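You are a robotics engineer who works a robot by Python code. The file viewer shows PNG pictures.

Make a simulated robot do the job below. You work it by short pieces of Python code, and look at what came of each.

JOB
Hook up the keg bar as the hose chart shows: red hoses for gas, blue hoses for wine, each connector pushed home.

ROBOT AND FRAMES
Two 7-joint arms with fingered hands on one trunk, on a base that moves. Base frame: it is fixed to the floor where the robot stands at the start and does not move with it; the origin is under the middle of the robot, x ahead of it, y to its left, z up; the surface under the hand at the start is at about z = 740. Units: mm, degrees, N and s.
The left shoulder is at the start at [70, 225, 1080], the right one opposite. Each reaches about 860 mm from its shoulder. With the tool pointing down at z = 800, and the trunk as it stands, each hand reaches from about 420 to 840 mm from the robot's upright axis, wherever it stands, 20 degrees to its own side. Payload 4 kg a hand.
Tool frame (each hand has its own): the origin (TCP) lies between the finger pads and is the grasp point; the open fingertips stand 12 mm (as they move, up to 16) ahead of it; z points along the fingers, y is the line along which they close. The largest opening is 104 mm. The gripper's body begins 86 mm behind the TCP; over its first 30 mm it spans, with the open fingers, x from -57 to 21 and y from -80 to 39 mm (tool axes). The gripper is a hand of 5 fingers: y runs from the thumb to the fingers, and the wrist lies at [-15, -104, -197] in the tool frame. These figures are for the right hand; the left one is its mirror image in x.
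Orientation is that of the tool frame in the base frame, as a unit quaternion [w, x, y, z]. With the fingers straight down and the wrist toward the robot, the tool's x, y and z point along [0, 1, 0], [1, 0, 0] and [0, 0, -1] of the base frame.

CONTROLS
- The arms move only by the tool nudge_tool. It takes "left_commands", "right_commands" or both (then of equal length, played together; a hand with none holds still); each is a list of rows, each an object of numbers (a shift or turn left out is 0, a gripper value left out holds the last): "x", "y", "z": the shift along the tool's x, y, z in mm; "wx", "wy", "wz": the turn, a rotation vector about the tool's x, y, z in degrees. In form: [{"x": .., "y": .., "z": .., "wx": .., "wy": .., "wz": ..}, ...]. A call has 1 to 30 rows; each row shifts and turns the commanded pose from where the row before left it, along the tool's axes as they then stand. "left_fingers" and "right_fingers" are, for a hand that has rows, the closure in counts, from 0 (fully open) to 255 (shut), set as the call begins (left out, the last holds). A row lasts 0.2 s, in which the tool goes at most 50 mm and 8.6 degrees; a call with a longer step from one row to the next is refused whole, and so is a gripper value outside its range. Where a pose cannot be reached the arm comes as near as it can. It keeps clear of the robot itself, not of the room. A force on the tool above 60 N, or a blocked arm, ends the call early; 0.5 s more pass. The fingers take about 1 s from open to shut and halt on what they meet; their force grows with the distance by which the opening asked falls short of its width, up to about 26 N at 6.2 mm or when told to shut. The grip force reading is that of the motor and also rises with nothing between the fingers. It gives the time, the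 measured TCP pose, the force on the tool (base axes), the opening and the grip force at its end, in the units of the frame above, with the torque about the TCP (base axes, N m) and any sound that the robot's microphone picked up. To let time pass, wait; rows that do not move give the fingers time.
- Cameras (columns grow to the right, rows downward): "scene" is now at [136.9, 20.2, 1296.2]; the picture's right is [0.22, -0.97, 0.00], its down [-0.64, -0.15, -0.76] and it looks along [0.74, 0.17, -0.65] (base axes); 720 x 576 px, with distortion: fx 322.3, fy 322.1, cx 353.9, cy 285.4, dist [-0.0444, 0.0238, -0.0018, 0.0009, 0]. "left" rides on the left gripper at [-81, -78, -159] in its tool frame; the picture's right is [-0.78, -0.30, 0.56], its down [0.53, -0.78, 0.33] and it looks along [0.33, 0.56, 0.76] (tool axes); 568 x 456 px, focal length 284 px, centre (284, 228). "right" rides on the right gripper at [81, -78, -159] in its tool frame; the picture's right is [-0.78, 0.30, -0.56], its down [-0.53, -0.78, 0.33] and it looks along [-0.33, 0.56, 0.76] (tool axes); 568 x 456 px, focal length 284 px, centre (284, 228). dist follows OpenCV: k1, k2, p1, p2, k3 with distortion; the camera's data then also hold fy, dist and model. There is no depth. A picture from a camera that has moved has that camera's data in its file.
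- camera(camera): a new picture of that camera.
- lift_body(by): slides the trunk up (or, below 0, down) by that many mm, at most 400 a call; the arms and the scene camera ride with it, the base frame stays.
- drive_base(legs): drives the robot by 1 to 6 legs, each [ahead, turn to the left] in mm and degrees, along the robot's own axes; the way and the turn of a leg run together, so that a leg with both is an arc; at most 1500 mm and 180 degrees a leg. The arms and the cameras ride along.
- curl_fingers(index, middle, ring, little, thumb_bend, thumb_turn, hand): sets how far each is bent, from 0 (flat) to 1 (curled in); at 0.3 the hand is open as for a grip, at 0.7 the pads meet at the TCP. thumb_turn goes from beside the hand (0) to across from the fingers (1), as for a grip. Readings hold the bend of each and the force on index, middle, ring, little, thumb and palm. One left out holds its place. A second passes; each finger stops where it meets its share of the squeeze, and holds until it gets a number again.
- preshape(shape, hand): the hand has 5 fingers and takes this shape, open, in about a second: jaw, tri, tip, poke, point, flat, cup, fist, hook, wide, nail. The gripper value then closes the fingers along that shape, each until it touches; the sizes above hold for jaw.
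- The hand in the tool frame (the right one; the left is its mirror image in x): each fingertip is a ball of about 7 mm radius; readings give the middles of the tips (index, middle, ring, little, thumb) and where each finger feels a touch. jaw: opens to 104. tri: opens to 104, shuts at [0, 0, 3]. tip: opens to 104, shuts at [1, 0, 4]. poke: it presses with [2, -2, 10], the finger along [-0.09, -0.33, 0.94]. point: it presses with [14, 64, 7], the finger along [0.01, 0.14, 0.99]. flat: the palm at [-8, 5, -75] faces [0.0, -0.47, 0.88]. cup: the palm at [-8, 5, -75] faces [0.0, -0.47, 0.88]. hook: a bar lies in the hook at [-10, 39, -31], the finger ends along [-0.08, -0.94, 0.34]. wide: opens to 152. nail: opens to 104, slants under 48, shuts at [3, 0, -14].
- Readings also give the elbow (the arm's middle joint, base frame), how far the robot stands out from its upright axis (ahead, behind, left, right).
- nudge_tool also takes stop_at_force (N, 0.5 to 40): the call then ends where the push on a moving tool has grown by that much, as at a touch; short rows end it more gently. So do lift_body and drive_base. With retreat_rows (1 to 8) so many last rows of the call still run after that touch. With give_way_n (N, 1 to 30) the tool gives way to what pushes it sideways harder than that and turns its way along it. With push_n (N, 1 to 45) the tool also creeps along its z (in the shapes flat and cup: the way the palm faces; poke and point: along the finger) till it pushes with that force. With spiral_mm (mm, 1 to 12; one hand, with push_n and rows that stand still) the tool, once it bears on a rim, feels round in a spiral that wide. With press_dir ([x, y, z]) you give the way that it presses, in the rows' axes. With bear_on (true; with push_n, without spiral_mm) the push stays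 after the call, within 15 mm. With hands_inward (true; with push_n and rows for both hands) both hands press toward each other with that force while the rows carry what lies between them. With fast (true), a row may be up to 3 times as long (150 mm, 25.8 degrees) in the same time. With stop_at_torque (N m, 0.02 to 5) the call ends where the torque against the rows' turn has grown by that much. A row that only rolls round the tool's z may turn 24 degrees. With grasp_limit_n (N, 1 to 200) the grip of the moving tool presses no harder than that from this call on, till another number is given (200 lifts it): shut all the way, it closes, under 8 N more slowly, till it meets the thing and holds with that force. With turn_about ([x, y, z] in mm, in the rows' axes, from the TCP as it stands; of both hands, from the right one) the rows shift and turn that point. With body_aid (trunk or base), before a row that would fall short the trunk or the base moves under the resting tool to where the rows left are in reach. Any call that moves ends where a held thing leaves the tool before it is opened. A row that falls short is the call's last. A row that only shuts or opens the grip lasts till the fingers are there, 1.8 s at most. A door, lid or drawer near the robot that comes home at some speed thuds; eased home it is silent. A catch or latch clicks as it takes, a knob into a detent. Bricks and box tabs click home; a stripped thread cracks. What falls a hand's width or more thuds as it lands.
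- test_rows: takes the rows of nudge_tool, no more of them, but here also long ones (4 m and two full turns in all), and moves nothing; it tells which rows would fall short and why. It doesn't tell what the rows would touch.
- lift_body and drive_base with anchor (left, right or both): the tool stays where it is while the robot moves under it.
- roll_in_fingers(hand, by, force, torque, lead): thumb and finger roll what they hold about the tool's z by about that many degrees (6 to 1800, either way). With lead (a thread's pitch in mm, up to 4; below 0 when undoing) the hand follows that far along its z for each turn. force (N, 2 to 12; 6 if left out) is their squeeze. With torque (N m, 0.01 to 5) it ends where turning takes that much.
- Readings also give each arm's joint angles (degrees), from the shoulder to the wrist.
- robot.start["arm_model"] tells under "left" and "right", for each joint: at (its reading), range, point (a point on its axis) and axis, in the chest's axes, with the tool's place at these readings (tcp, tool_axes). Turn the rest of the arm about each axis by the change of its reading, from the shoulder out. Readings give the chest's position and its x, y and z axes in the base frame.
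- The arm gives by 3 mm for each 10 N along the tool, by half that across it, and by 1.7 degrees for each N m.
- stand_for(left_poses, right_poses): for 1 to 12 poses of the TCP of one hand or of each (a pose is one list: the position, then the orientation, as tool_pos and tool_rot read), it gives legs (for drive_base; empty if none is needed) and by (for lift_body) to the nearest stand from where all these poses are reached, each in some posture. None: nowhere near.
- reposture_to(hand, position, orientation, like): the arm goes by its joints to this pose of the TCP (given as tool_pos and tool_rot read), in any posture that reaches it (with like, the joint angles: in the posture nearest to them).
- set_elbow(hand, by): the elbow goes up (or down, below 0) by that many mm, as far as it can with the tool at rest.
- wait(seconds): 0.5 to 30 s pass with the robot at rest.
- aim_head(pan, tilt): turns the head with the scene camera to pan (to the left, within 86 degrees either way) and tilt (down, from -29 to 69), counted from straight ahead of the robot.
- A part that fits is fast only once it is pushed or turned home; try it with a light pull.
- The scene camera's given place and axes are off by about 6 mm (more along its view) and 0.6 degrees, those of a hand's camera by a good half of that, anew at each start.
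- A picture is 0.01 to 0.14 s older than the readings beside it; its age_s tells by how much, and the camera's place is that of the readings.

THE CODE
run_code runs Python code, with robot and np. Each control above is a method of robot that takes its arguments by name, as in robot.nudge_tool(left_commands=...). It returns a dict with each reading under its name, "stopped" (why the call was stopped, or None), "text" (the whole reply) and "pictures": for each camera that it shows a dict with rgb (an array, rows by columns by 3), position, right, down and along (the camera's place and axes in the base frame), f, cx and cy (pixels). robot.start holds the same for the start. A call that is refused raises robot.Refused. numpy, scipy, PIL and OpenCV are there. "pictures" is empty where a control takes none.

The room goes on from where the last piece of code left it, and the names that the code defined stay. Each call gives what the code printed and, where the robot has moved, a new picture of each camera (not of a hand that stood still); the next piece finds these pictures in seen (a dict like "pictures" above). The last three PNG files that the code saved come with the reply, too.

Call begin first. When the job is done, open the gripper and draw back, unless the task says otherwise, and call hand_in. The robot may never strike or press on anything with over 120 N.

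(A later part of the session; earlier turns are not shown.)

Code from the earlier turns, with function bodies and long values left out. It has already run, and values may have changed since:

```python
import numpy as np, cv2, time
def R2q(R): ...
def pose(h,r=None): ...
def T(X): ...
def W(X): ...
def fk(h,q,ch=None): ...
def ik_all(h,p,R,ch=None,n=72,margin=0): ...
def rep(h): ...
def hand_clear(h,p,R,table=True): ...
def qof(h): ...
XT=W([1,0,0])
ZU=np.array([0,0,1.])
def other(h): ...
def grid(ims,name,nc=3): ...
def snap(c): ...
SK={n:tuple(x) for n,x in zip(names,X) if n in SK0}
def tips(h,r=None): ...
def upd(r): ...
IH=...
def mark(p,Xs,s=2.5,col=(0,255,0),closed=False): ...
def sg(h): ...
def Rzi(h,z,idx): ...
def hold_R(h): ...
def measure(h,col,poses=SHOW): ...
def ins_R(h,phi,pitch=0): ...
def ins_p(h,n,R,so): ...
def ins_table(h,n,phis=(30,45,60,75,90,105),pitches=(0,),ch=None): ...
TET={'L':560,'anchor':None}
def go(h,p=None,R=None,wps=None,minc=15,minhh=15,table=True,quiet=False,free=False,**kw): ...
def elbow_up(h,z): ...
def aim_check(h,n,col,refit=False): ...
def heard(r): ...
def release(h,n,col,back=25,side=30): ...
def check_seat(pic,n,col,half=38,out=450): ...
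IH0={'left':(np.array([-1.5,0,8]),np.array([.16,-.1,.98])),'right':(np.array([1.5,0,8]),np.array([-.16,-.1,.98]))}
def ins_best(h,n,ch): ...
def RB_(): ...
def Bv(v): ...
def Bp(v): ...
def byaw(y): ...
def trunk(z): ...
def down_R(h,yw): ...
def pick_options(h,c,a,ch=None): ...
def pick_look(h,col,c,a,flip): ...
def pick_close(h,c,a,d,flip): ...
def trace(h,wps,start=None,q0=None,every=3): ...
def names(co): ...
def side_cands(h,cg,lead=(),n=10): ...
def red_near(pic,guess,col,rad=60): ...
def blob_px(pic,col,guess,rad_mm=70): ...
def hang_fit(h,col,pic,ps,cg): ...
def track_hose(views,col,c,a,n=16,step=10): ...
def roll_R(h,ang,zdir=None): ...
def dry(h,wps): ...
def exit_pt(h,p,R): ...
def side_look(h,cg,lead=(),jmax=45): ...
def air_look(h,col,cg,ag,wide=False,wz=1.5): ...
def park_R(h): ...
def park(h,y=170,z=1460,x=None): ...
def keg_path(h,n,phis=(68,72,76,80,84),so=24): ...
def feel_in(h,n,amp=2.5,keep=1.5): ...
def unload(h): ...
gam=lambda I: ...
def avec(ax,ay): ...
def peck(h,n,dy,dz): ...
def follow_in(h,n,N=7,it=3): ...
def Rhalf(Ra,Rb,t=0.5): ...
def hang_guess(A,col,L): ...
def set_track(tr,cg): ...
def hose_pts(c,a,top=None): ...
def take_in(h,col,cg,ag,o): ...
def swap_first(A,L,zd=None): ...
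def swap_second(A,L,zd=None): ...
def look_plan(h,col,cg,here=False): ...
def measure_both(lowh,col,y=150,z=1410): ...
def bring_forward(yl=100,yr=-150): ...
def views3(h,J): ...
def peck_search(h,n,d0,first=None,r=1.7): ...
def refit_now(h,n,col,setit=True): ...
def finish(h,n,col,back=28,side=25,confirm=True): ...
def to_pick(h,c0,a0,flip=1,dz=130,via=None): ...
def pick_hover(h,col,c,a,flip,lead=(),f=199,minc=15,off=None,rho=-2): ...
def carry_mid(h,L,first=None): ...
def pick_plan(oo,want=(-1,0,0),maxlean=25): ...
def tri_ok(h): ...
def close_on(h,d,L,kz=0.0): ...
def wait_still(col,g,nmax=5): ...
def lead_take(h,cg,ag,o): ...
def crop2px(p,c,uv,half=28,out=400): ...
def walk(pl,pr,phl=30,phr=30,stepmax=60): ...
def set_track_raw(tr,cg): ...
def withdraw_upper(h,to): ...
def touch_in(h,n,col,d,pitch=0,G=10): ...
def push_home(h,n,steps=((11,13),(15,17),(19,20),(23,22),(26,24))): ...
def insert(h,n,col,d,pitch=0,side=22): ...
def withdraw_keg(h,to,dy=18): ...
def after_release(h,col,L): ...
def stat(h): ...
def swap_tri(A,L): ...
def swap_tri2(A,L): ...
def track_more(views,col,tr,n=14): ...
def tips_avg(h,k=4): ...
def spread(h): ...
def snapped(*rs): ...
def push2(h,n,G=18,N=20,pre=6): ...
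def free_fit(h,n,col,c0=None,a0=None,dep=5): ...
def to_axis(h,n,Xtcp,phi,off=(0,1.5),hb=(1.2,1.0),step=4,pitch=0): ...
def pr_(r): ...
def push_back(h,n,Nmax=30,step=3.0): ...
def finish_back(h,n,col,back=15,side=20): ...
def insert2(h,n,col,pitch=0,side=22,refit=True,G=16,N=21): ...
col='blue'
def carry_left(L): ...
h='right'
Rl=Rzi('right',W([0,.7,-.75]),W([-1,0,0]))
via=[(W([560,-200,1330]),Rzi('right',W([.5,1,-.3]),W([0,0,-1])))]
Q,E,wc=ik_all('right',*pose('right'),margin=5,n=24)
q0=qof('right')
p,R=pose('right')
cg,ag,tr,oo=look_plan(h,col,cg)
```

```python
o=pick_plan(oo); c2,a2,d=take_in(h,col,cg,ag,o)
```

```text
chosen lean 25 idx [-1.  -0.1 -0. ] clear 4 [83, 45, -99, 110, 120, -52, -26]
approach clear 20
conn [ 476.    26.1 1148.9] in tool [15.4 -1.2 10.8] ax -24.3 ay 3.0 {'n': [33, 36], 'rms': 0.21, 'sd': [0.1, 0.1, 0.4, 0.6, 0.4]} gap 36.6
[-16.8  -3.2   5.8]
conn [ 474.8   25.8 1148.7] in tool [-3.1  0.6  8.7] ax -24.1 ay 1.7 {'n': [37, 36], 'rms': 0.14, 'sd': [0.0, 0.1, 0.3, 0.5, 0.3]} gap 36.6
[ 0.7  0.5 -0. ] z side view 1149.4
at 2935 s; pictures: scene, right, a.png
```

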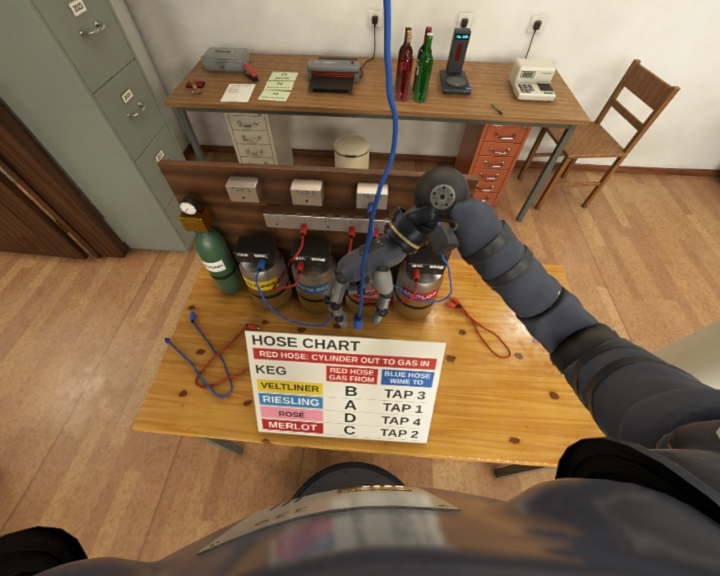

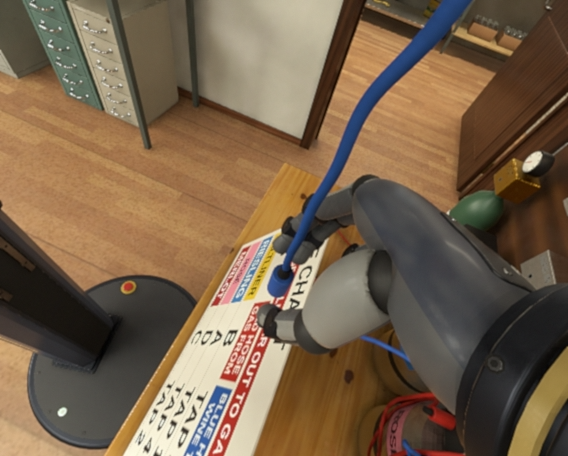

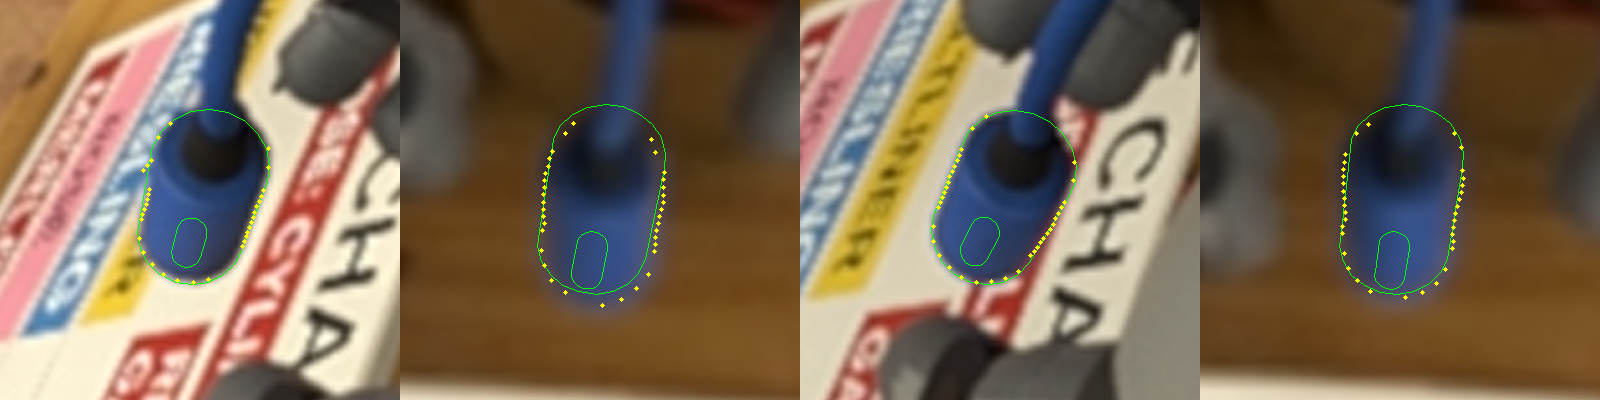

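```python
ok=close_on(h,d,560,kz=0.5); t=tips_avg(h,2)
if ok:
    go('left',W([480,30,1670]),step=25,quiet=True)
    s=sg('left'); dry('left',[(W([500,-190*s,1490]),roll_R('left',160,W([-.1,s,0])))])
    swap_first('left',560)
```

```text
closed gap 7.9 [5.3, 3.0, 0.0, 0.0, 7.6, 0.1] [[9.2, 8.3, 4.5], [-8.8, 10.0, 3.5], [0.0, -13.4, 3.2]]
tri ok True
tips avg [[9.2, 8.3, 4.5], [-7.7, 9.8, 4.5], [0.0, -13.4, 3.2]]
left [500, 190, 1490] hand 386 taps#7 arm 391 self 172 hh 260 jump 10 m 19 fail None q [36, 52, -18, 122, 129, -34, 31]
left T [ 510.1  141.  1340.4] F [-0.3 -1.   0.7] gap 9.2 ff [8.2, 0.1, 0.1, 0.0, 8.1, 0.0] q [14, 11, -5, 105, 135, -68, -71] elbT [ 203.7  317.7 1108.4]
left T [ 510.3  141.  1340.1] F [ 0.  -1.6  0.2] gap 9.5 ff [9.0, 0.0, 0.0, 0.0, 8.7, 0.0] q [20, 31, -25, 105, 160, -56, -92] elbT [ 196.1  421.1 1156.4]
STOPPED: stopped in row 6 (left hand): the held thing left the tool; the commanded pose is now the measured one
right T [ 491.2  -53.  1517.6] F [ 0.2  0.3 -0.8] gap 8.9 ff [3.7, 3.2, 0.0, 0.0, 6.5, 0.0] q [46, 27, 13, 126, 122, -85, -97] elbT [ 464.9 -307.4 1226.5]
Traceback (most recent call last):
  File "code321", line 5, in <module>
    swap_first('left',560)
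    ~~~~~~~~~~^^^^^^^^^^^^
  File "code180", line 9, in swap_first
    go(B,W([490,40*s,1570+(L-430)*0.9]),hold_R(B),step=25,ang=7)
    ~~^^^^^^^^^^^^^^^^^^^^^^^^^^^^^^^^^^^^^^^^^^^^^^^^^^^^^^^^^^
  File "code80", line 18, in go
    if r['stopped'] and not kw.get('stop_at_force'): raise RuntimeError('stopped '+r['stopped'])
                                                     ^^^^^^^^^^^^^^^^^^^^^^^^^^^^^^^^^^^^^^^^^^^
RuntimeError: stopped stopped in row 6 (left hand): the held thing left the tool; the commanded pose is now the measured one
at 2961 s; pictures: scene, right, left, a.png
```

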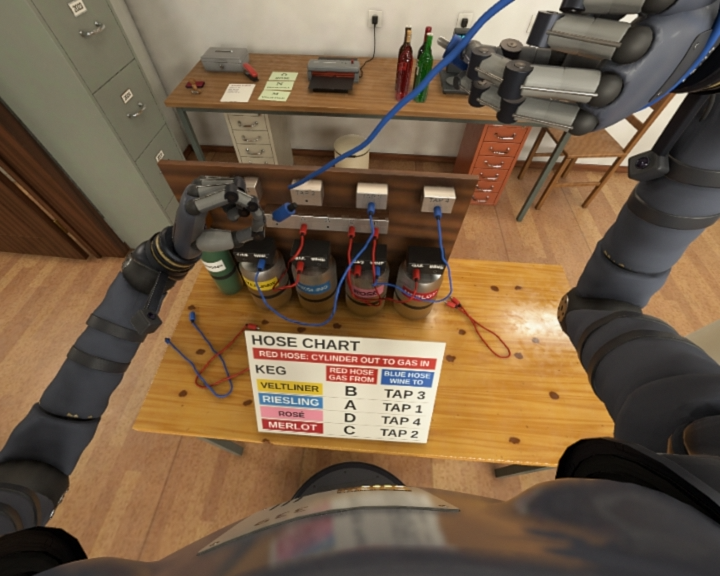

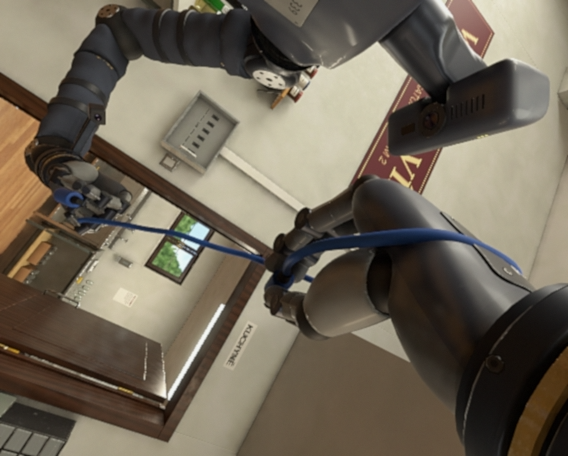

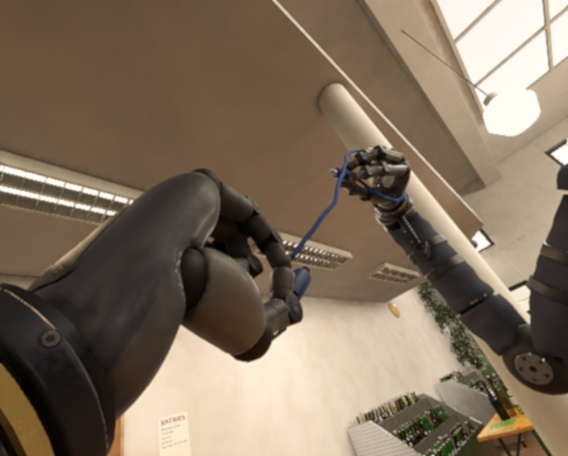

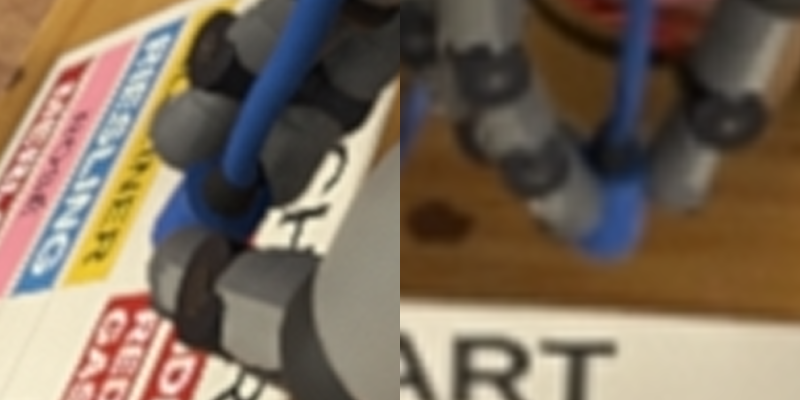

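```python
TET['L']=0
i0=snap('scene')['rgb']
go('right',W([490,-40,1740]),hold_R('right'),step=15,free=True,stop_at_force=3)
upd(robot.wait(seconds=2)); upd(robot.aim_head(pan=-12,tilt=15)); i1=snap('scene')['rgb']; print(tips('right')[[0,1,4]])
grid([i0,i1],'a.png')
```

```text
right T [ 489.3  -38.6 1739.8] F [-0.2 -0.8 -1. ] gap 8.9 ff [3.7, 3.2, 0.0, 0.1, 6.5, 0.1] q [91, 26, -4, 98, 119, -83, -84] elbT [ 534.3 -284.8 1444.6]
[[  9.2   8.3   4.5]
 [ -9.    9.2   2.8]
 [  0.  -13.3   3.2]]
at 2978 s; pictures: scene, right, left, a.png
```

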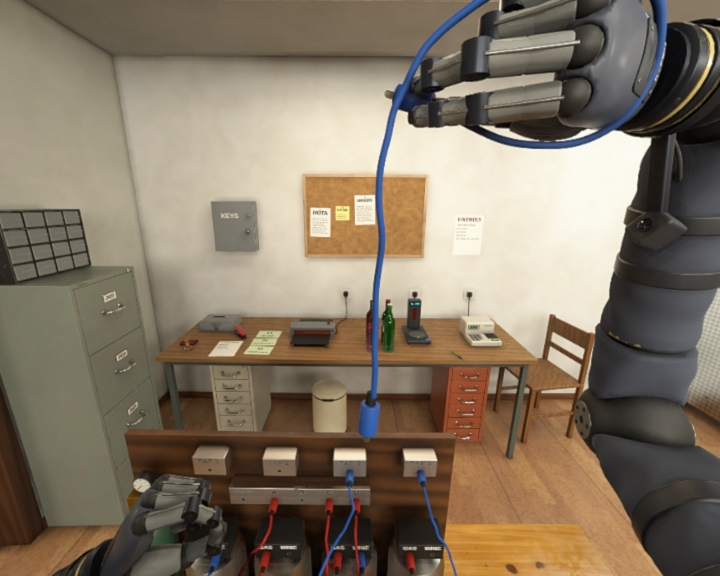

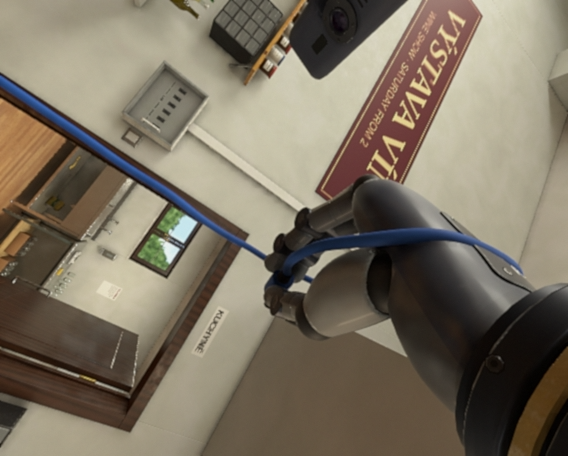

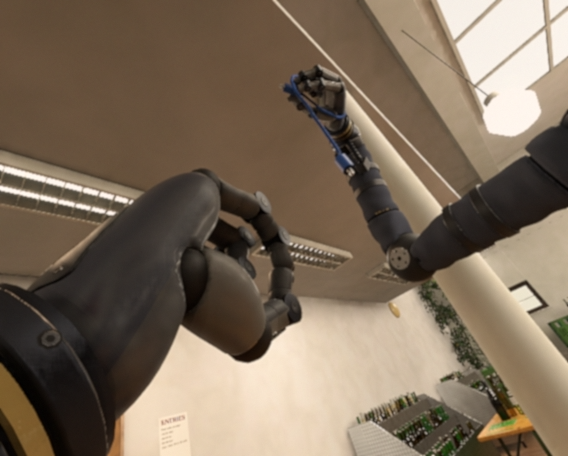

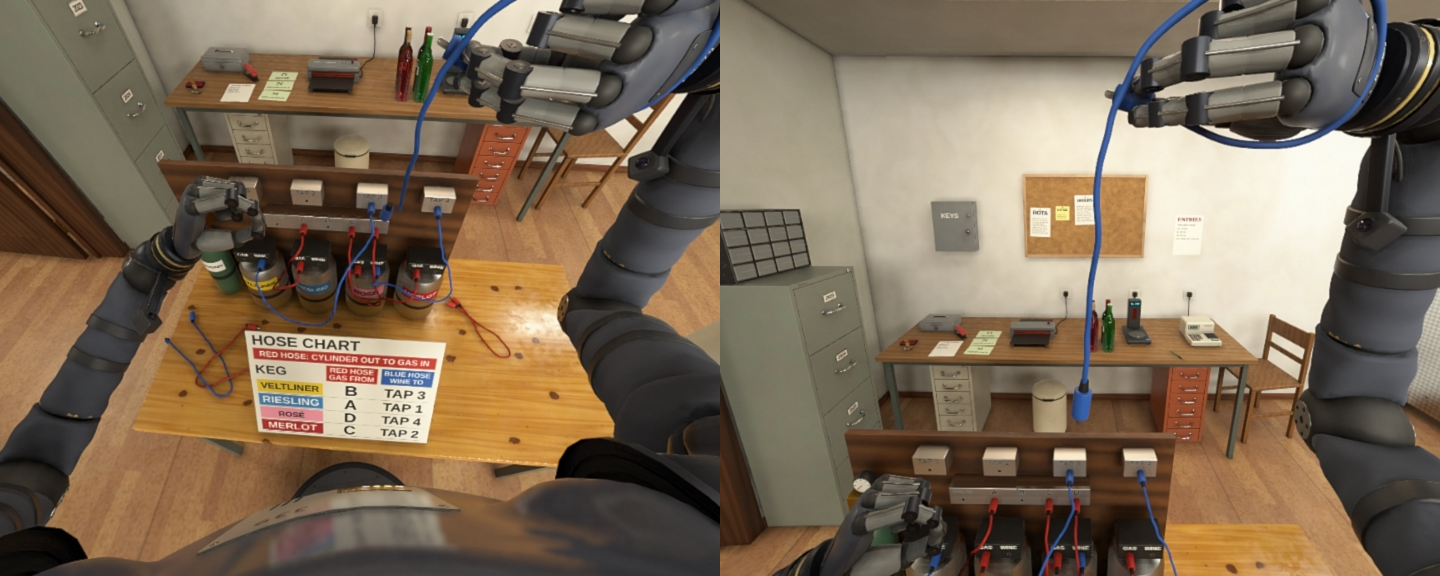

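```python
for ang_ in (-50,-70):
    dry('right',[(W([480,-40,1740]),roll_R('right',ang_,W([.4,1,0])))])
go('left',W([540,200,1300]),Rzi('left',W([.1,-1,-.5]),W([-1,0,-.3])),free=True,quiet=True)
go('right',W([475,-40,1740]),roll_R('right',-55,W([.4,1,0])),free=True,ang=3,step=10)
upd(robot.wait(seconds=2))
```

```text
right [480, -40, 1740] hand 441 pillar#2 arm 357 self 158 hh 382 jump 5 m 12 fail None q [109, 30, -17, 91, 119, -103, -121]
right [480, -40, 1740] hand 441 pillar#2 arm 358 self 157 hh 381 jump 5 m 8 fail None q [115, 33, -24, 92, 116, -107, -136]
right T [ 474.6  -40.2 1741.5] F [0.5 0.9 0. ] gap 8.6 ff [3.5, 3.2, 0.0, 0.0, 6.3, 0.0] q [112, 33, -22, 91, 121, -102, -125] elbT [ 500.6 -322.4 1542.9]
at 2988 s; pictures: scene, right, left
```

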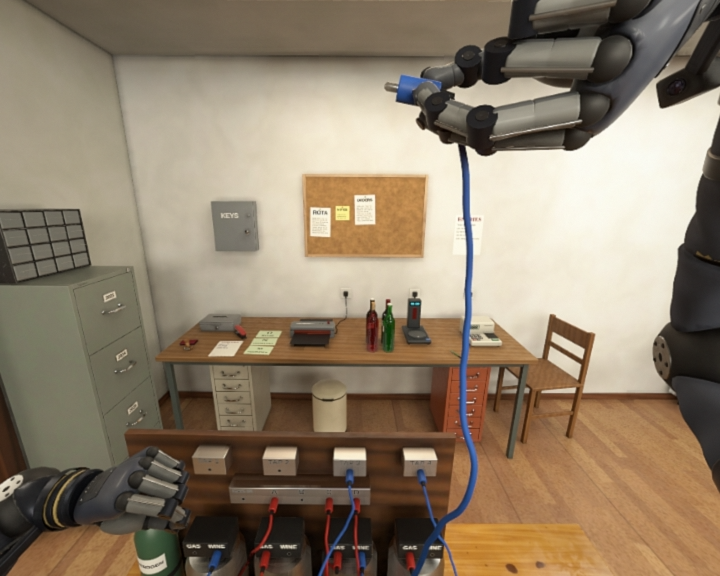

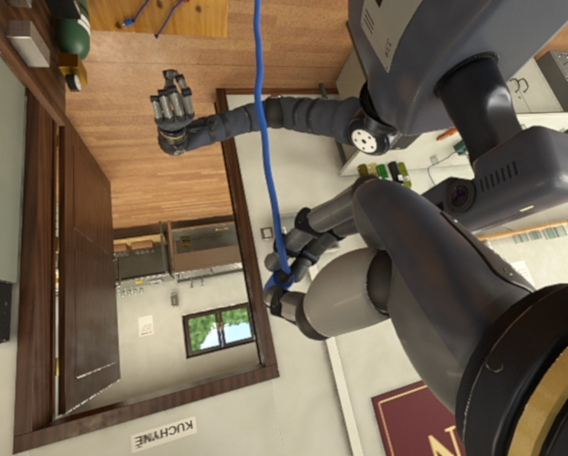

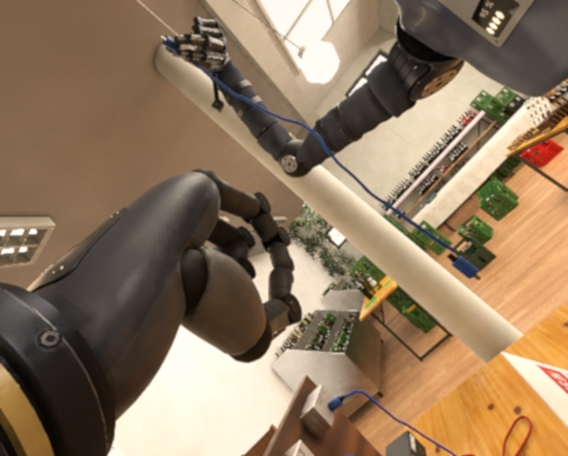

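```python
def look_pose(h): s=sg(h); return W([541,-110*s,1239]),Rzi(h,W([0,.6*s,-1]),W([-1,0,0]))
go('right',W([490,5,1740]),hold_R('right'),free=True,ang=4,step=6)
h='left'; upd(robot.preshape(shape='tri',hand=h)); dry(h,[look_pose(h)]); go(h,*look_pose(h),free=True)
GC=np.array([0,0,8.]); cg,ag,tr,oo=after_release(h,col,560); print(tips('right')[[0,1,4]])
```

```text
right T [ 490.     3.6 1742.1] F [-0.9 -0.   0. ] gap 8.6 ff [3.7, 3.1, 0.1, 0.1, 6.2, 0.0] q [95, 32, -18, 98, 125, -70, -90] elbT [ 527.1 -314.  1458.6]
left [541, 110, 1239] hand 216 chart#17 arm 243 self 145 hh 371 jump 6 m 27 fail None q [49, 33, -44, 99, 113, -71, -55]
left T [ 541.   109.9 1238.3] F [-0.5  0.6  0.9] gap 98.0 ff [0.0, 0.0, 0.0, 0.0, 0.0, 0.1] q [49, 33, -44, 99, 113, -71, -55] elbT [ 304.9  444.7 1246.9]
swing px 0.0
left T [ 541.   110.  1238.4] F [ 0.   0.2 -0.3] gap 37.7 ff [0.0, 0.0, 0.1, 0.0, 0.0, 0.0] q [49, 33, -44, 99, 113, -71, -55] elbT [ 302.5  449.1 1244.8]
hand px [366.  229.3] scene [([380.0, 307.0], 238)] guess px [375.6 304.2]
tri [ 497.7   -9.7 1162.9] [1.3 1.3]
[ 499.1   -9.1 1165.4] [-0.1 -0.1 -1. ] {'n': [34, 29], 'rms': 0.25, 'sd': [0.1, 0.2, 0.3, 1.3, 0.7]}
[[1, 3, 22], [1, -1, 41], [0, -1, 61], [-1, 0, 81], [-2, 1, 101], [-3, 2, 121], [-3, 2, 141], [-6, 3, 161], [-11, 6, 180]]
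take lean 20 idx [-0.8, -0.6, 0.1] hose clear 6 vis 24 [35, 7, -39, 106, 65, -88, 3]
take lean 20 idx [-0.6, -0.8, 0.1] hose clear 7 vis 20 [32, 9, -40, 114, 54, -86, 19]
take lean 20 idx [-0.4, -0.9, 0.1] hose clear 7 vis 16 [30, 9, -42, 120, 41, -87, 35]
[[ 10.1   8.5   3.5]
 [ -9.    9.2   2.8]
 [  0.  -13.3   3.2]]
at 3012 s; pictures: scene, right, left, a.png
```

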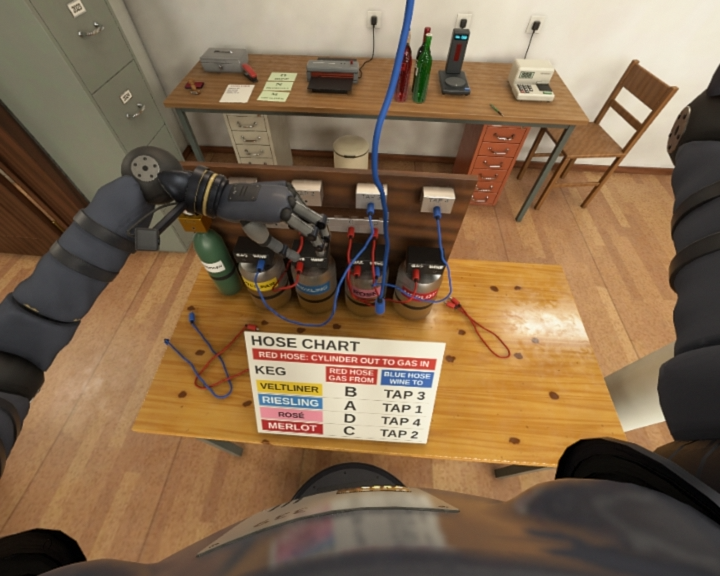

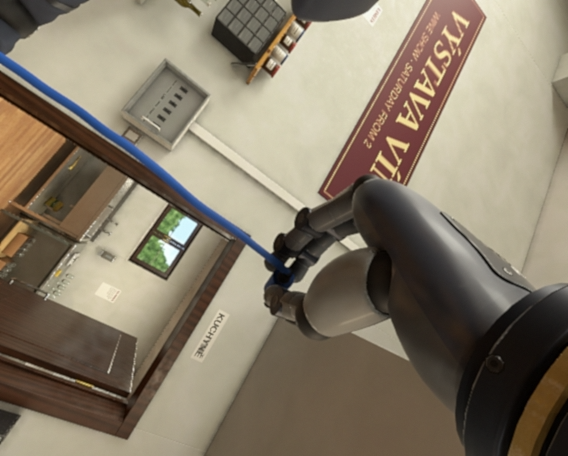

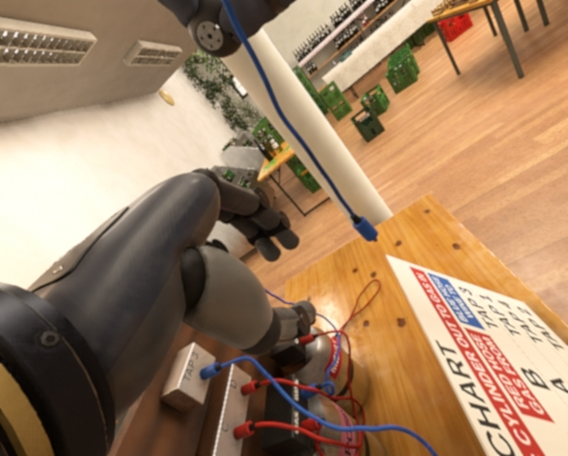

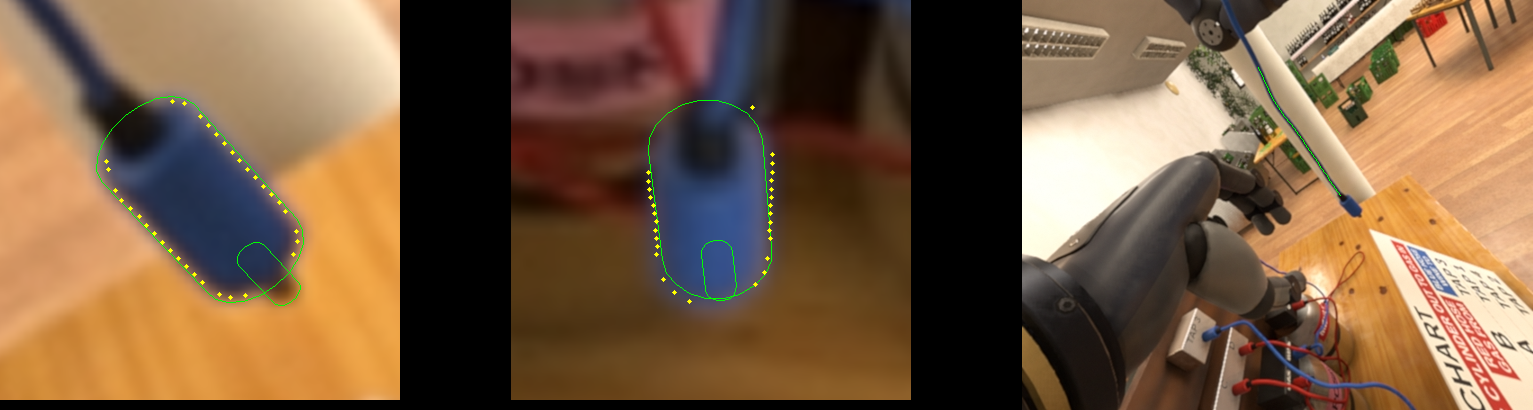

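```python
o=pick_plan(oo); lead_take(h,cg,ag,o); c2,a2,d=take_in(h,col,cg,ag,o)
```

```text
chosen lean 25 idx [-1.  -0.1  0.1] clear 7 [63, 13, -68, 84, 108, -76, -27]
lead clear 95
approach clear 45
conn [ 498.1   -9.1 1165. ] in tool [-15.3   0.8   7.5] ax 26.9 ay -4.5 {'n': [14, 32], 'rms': 0.12, 'sd': [0.1, 0.1, 0.5, 0.9, 0.6]} gap 37.4
[-15.2  -1.3   8.9]
conn [ 497.9   -9.2 1164.9] in tool [ 2.4 -1.1  9.4] ax 25.8 ay -5.0 {'n': [17, 33], 'rms': 0.11, 'sd': [0.1, 0.1, 0.4, 0.8, 0.6]} gap 37.4
[-0.5  0.5 -1.5] z side view 1165.4
at 3020 s; pictures: scene, left, a.png
```

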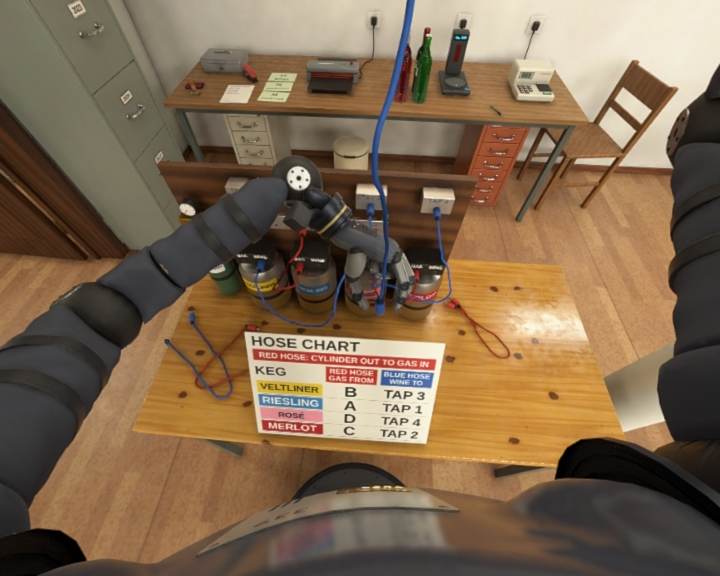

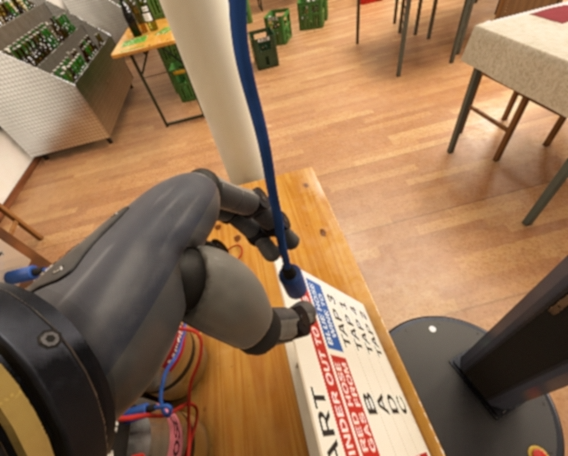

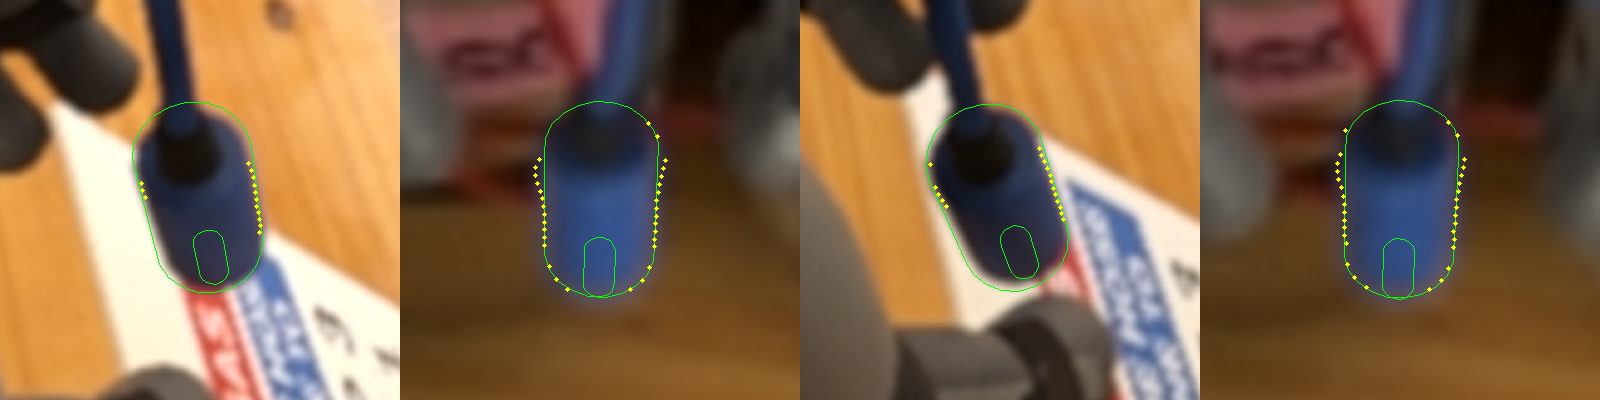

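```python
def pre_measure(lowh,y=150,z=1410):
    A=other(lowh); s=sg(lowh)
    go(A,W([490,30*s,pose(A)[0][2]-70]),step=25,quiet=True); park(A,y,z+20)
    go(lowh,W([480,-40*s,1330]),Rzi(lowh,W([-.3,s,-.7]),W([-1,0,0])),step=25,ang=7,quiet=True)
    park(A,y,z)
def do_measure(lowh,col,y=150,z=1410):
    A=other(lowh); IH['right']=IH0['right']; IH['left']=IH0['left']
    ims=measure(lowh,col)
    park(lowh,90,z+30); park(A,90,z+40); park(lowh,y,z)
    ims+=measure(A,col); grid(ims,'a.png')
ok=close_on(h,d,560,kz=1.0); t=tips_avg(h,2)
if ok: pre_measure('left'); upd(robot.aim_head(pan=-8,tilt=45))
```

```text
closed gap 6.9 [3.7, 4.9, 0.0, 0.0, 8.6, 0.0] [[-8.9, 10.6, 3.5], [9.5, 9.8, 3.8], [0.0, -11.9, 2.6]]
tri ok True
tips avg [[-8.9, 10.6, 3.5], [9.5, 9.8, 3.8], [0.0, -11.9, 2.6]]
at 3038 s; pictures: scene, right, left, a.png
```

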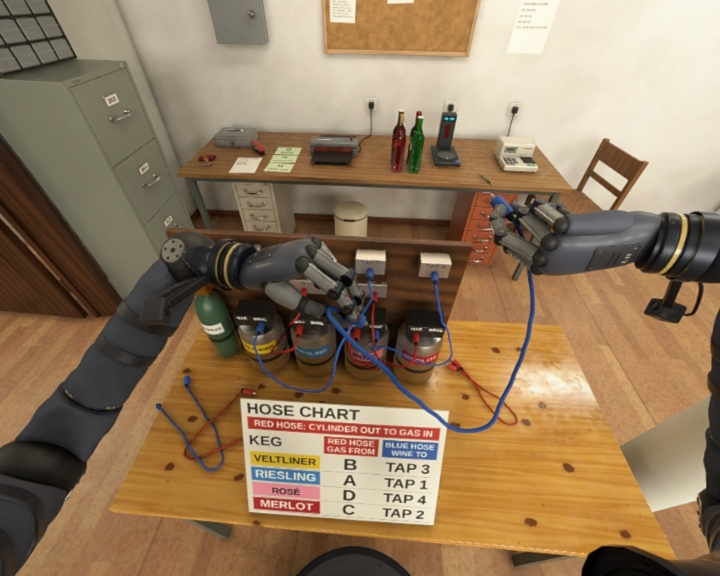

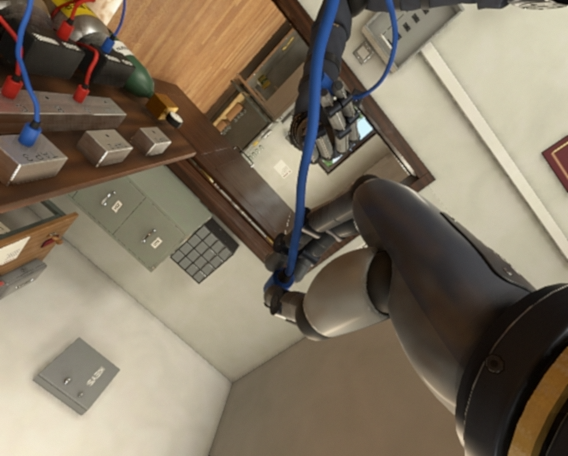

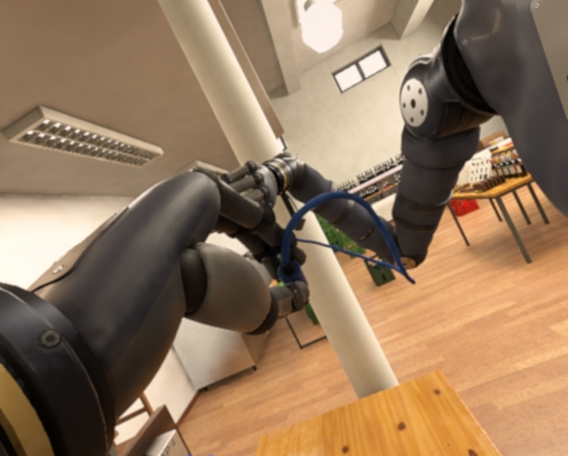

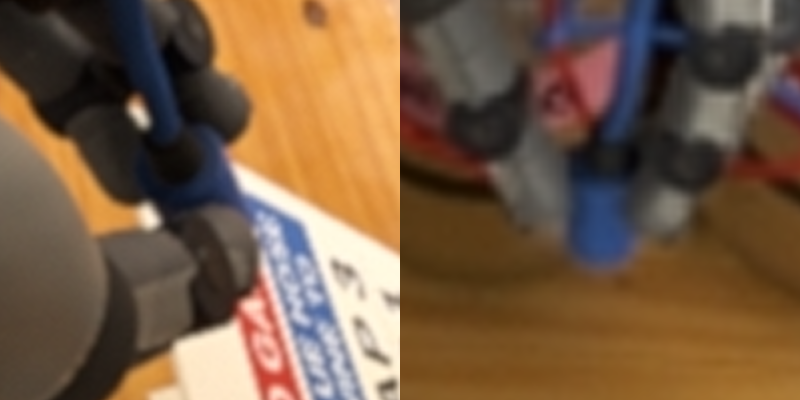

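```python
do_measure('left',col)
```

```text
left t 3046.2 [ 0.3 -0.   9.5] ax 18.8 ay -5.4 {'n': [17, 15], 'rms': 0.09, 'sd': [0.2, 0.1, 0.1, 1.0, 0.9]} gap 5.3 [4.0, 5.3, 0.0, 0.0, 7.7, 0.1] [[-7.7, 11.2, 4.0], [9.4, 10.4, 4.6], [0.0, -11.9, 2.6]]
right t 3062.1 [-2.2 -1.   9.3] ax -13.3 ay -4.3 {'n': [15, 16, 4], 'rms': 0.12, 'sd': [0.1, 0.1, 0.1, 0.8, 0.5]} gap 8.7 [3.7, 3.2, 0.1, 0.0, 6.0, 0.0] [[9.7, 7.9, 5.0], [-9.0, 9.2, 2.8], [0.0, -13.3, 3.2]]
at 3062 s; pictures: scene, right, left, a.png
```

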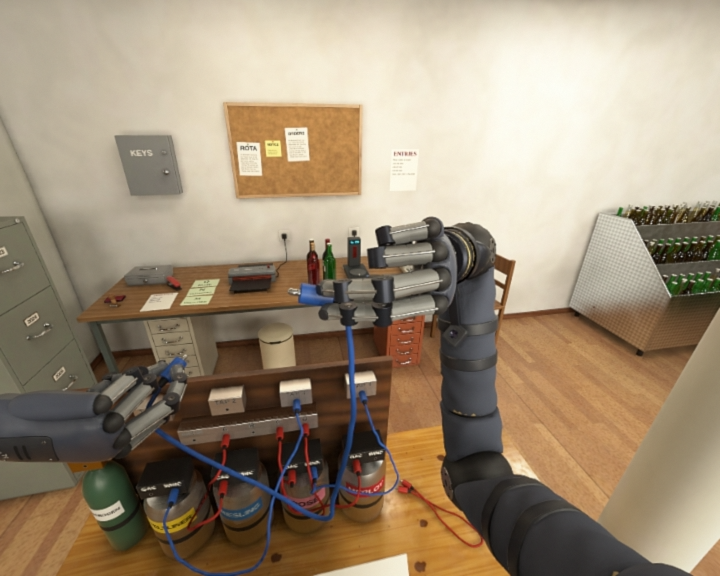

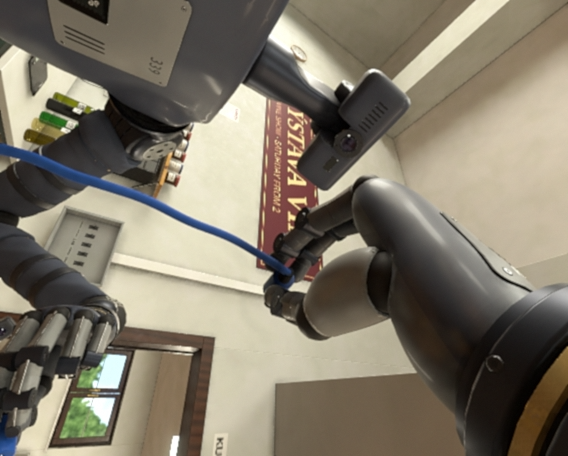

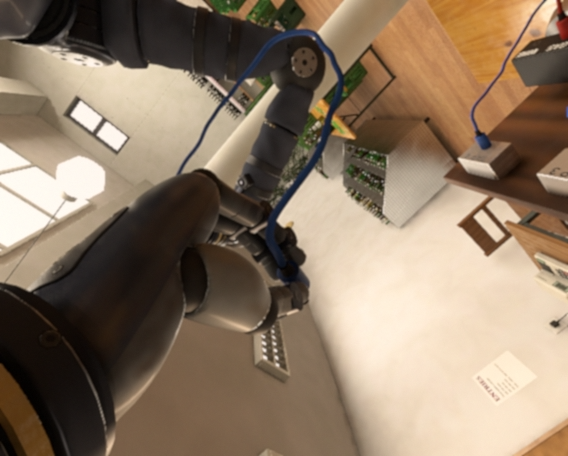

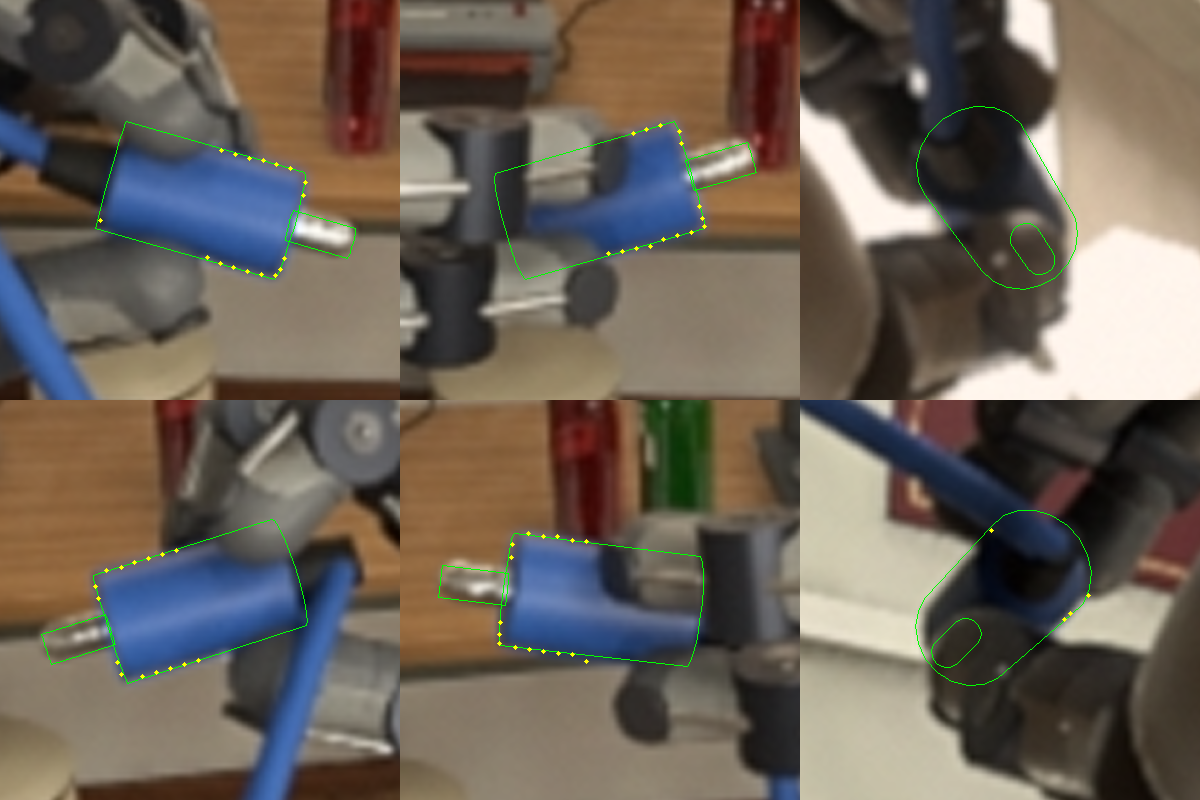

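```python
park('right',130,1450); bring_forward()
ins_table('left','T1',phis=(20,32,45)); ins_table('right','Riw',phis=(60,68,76,84),pitches=(2,))
V=[snap('scene'),snap('left'),snap('right')]
trT3=track_hose(V,'blue',W(SK['T3'])-XT*13,XT,n=54); print(np.round(T(trT3)).astype(int).tolist()[::2])
grid([mark(v,[trT3],1.0) for v in V],'a.png')
```

```text
right T [ 669.3 -149.7 1381.6] F [-1.3  0.   0.3] gap 8.7 ff [3.8, 3.0, 0.0, 0.0, 5.7, 0.0] q [45, 65, -21, 135, 59, -70, -71] elbT [ 392.  -469.1 1331.1]
left T [ 661.3  100.2 1291.7] F [ 0.3 -0.2 -1.2] gap 6.8 ff [3.2, 4.6, 0.1, 0.1, 7.4, 0.1] q [70, 20, -49, 114, 51, -79, -73] elbT [ 390.5  395.3 1230.5]
right T [ 669.9 -149.2 1291.6] F [-0.5  0.7 -0.7] gap 8.7 ff [3.8, 3.1, 0.1, 0.0, 5.7, 0.0] q [45, 65, -21, 135, 60, -70, -71] elbT [ 393.4 -468.7 1238.4]
T1 left 20 0 {'taps': 9, 'manif': 37} m 30 arm 129 self 80 [39, 7, 3, 81, 52, -78, -139]
T1 left 32 0 {'taps': 9, 'manif': 35} m 27 arm 123 self 74 [40, 4, 2, 84, 40, -81, -143]
T1 left 45 0 {'taps': 9, 'manif': 34} m 27 arm 121 self 73 [40, 4, -3, 87, 30, -82, -145]
Riw right 60 2 {'heads': 10, 'kegs': 15, 'chart': 0, 'plugs': 4} m 29 arm 45 self 84 [49, 7, -77, 80, 4, -73, -65]
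Riw right 68 2 {'heads': 10, 'kegs': 14, 'chart': 11, 'plugs': 5} m 26 arm 44 self 78 [49, 3, -76, 76, 4, -78, -72]
Riw right 76 2 {'heads': 10, 'kegs': 13, 'chart': 15, 'plugs': 5} m 24 arm 42 self 88 [57, 1, -88, 72, 13, -81, -69]
Riw right 84 2 {'heads': 10, 'kegs': 12, 'chart': 10, 'plugs': 6} m 20 arm 37 self 85 [59, -3, -91, 67, 16, -84, -72]
[[763, 17, 1116], [745, 14, 1109], [730, 10, 1097], [721, 15, 1080], [720, 22, 1061], [716, 32, 1045], [706, 45, 1032], [694, 55, 1021], [681, 65, 1010], [666, 73, 999]]
at 3074 s; pictures: scene, right, left
```

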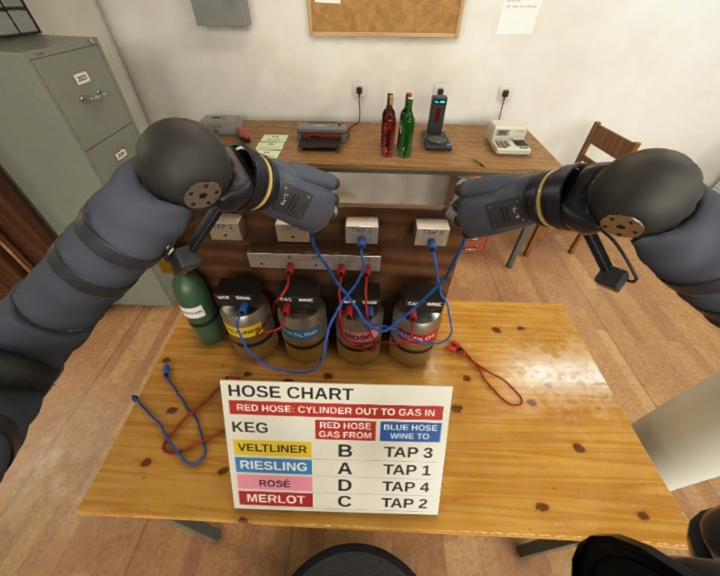

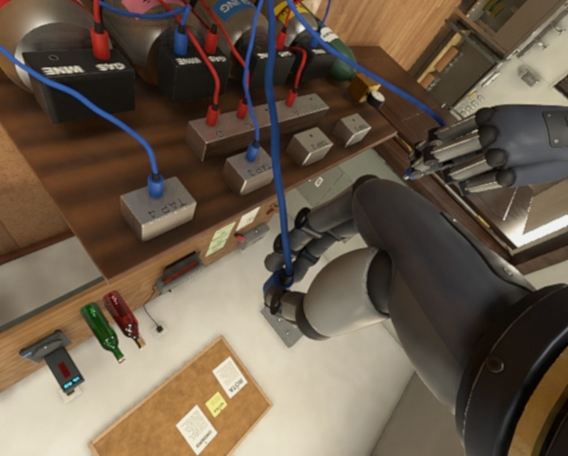

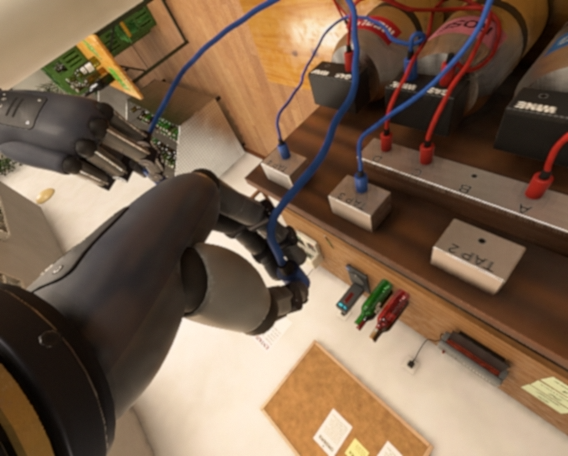

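```python
walk([690,317,1200],[660,90,1210],stepmax=85)
h='left';n='T1';col='blue'
R=ins_R(h,32); elbow_up(h,1190); go(h,wps=[(ins_p(h,n,R,60)+ZU*40,R),(ins_p(h,n,R,26),R)],minc=10,step=15)
d,J=aim_check(h,n,col); views3(h,J)
```

```text
left T [ 740.4  316.9 1121.2] F [-0.6 -1.  -1. ] gap 5.7 ff [3.7, 4.7, 0.0, 0.0, 7.1, 0.0] q [50, 40, -43, 91, 70, -52, -118] elbT [ 282.   477.1 1174. ]
own refit dc [-0.6  1.6 -0.1] ax 15.5 ay -5.2 (was ax 18.8 ay -5.4) {'n': [18], 'rms': 0.16, 'sd': [0.2, 0.3, 0.4, 0.6, 0.6]}
hole score 0.90 seen offset (right,up) -1.1 0.4 | tip->hole T [26.3  0.9 -2.8] | axis yaw -0.2 pitch up 0.2
at 3087 s; pictures: scene, right, left, a.png
```

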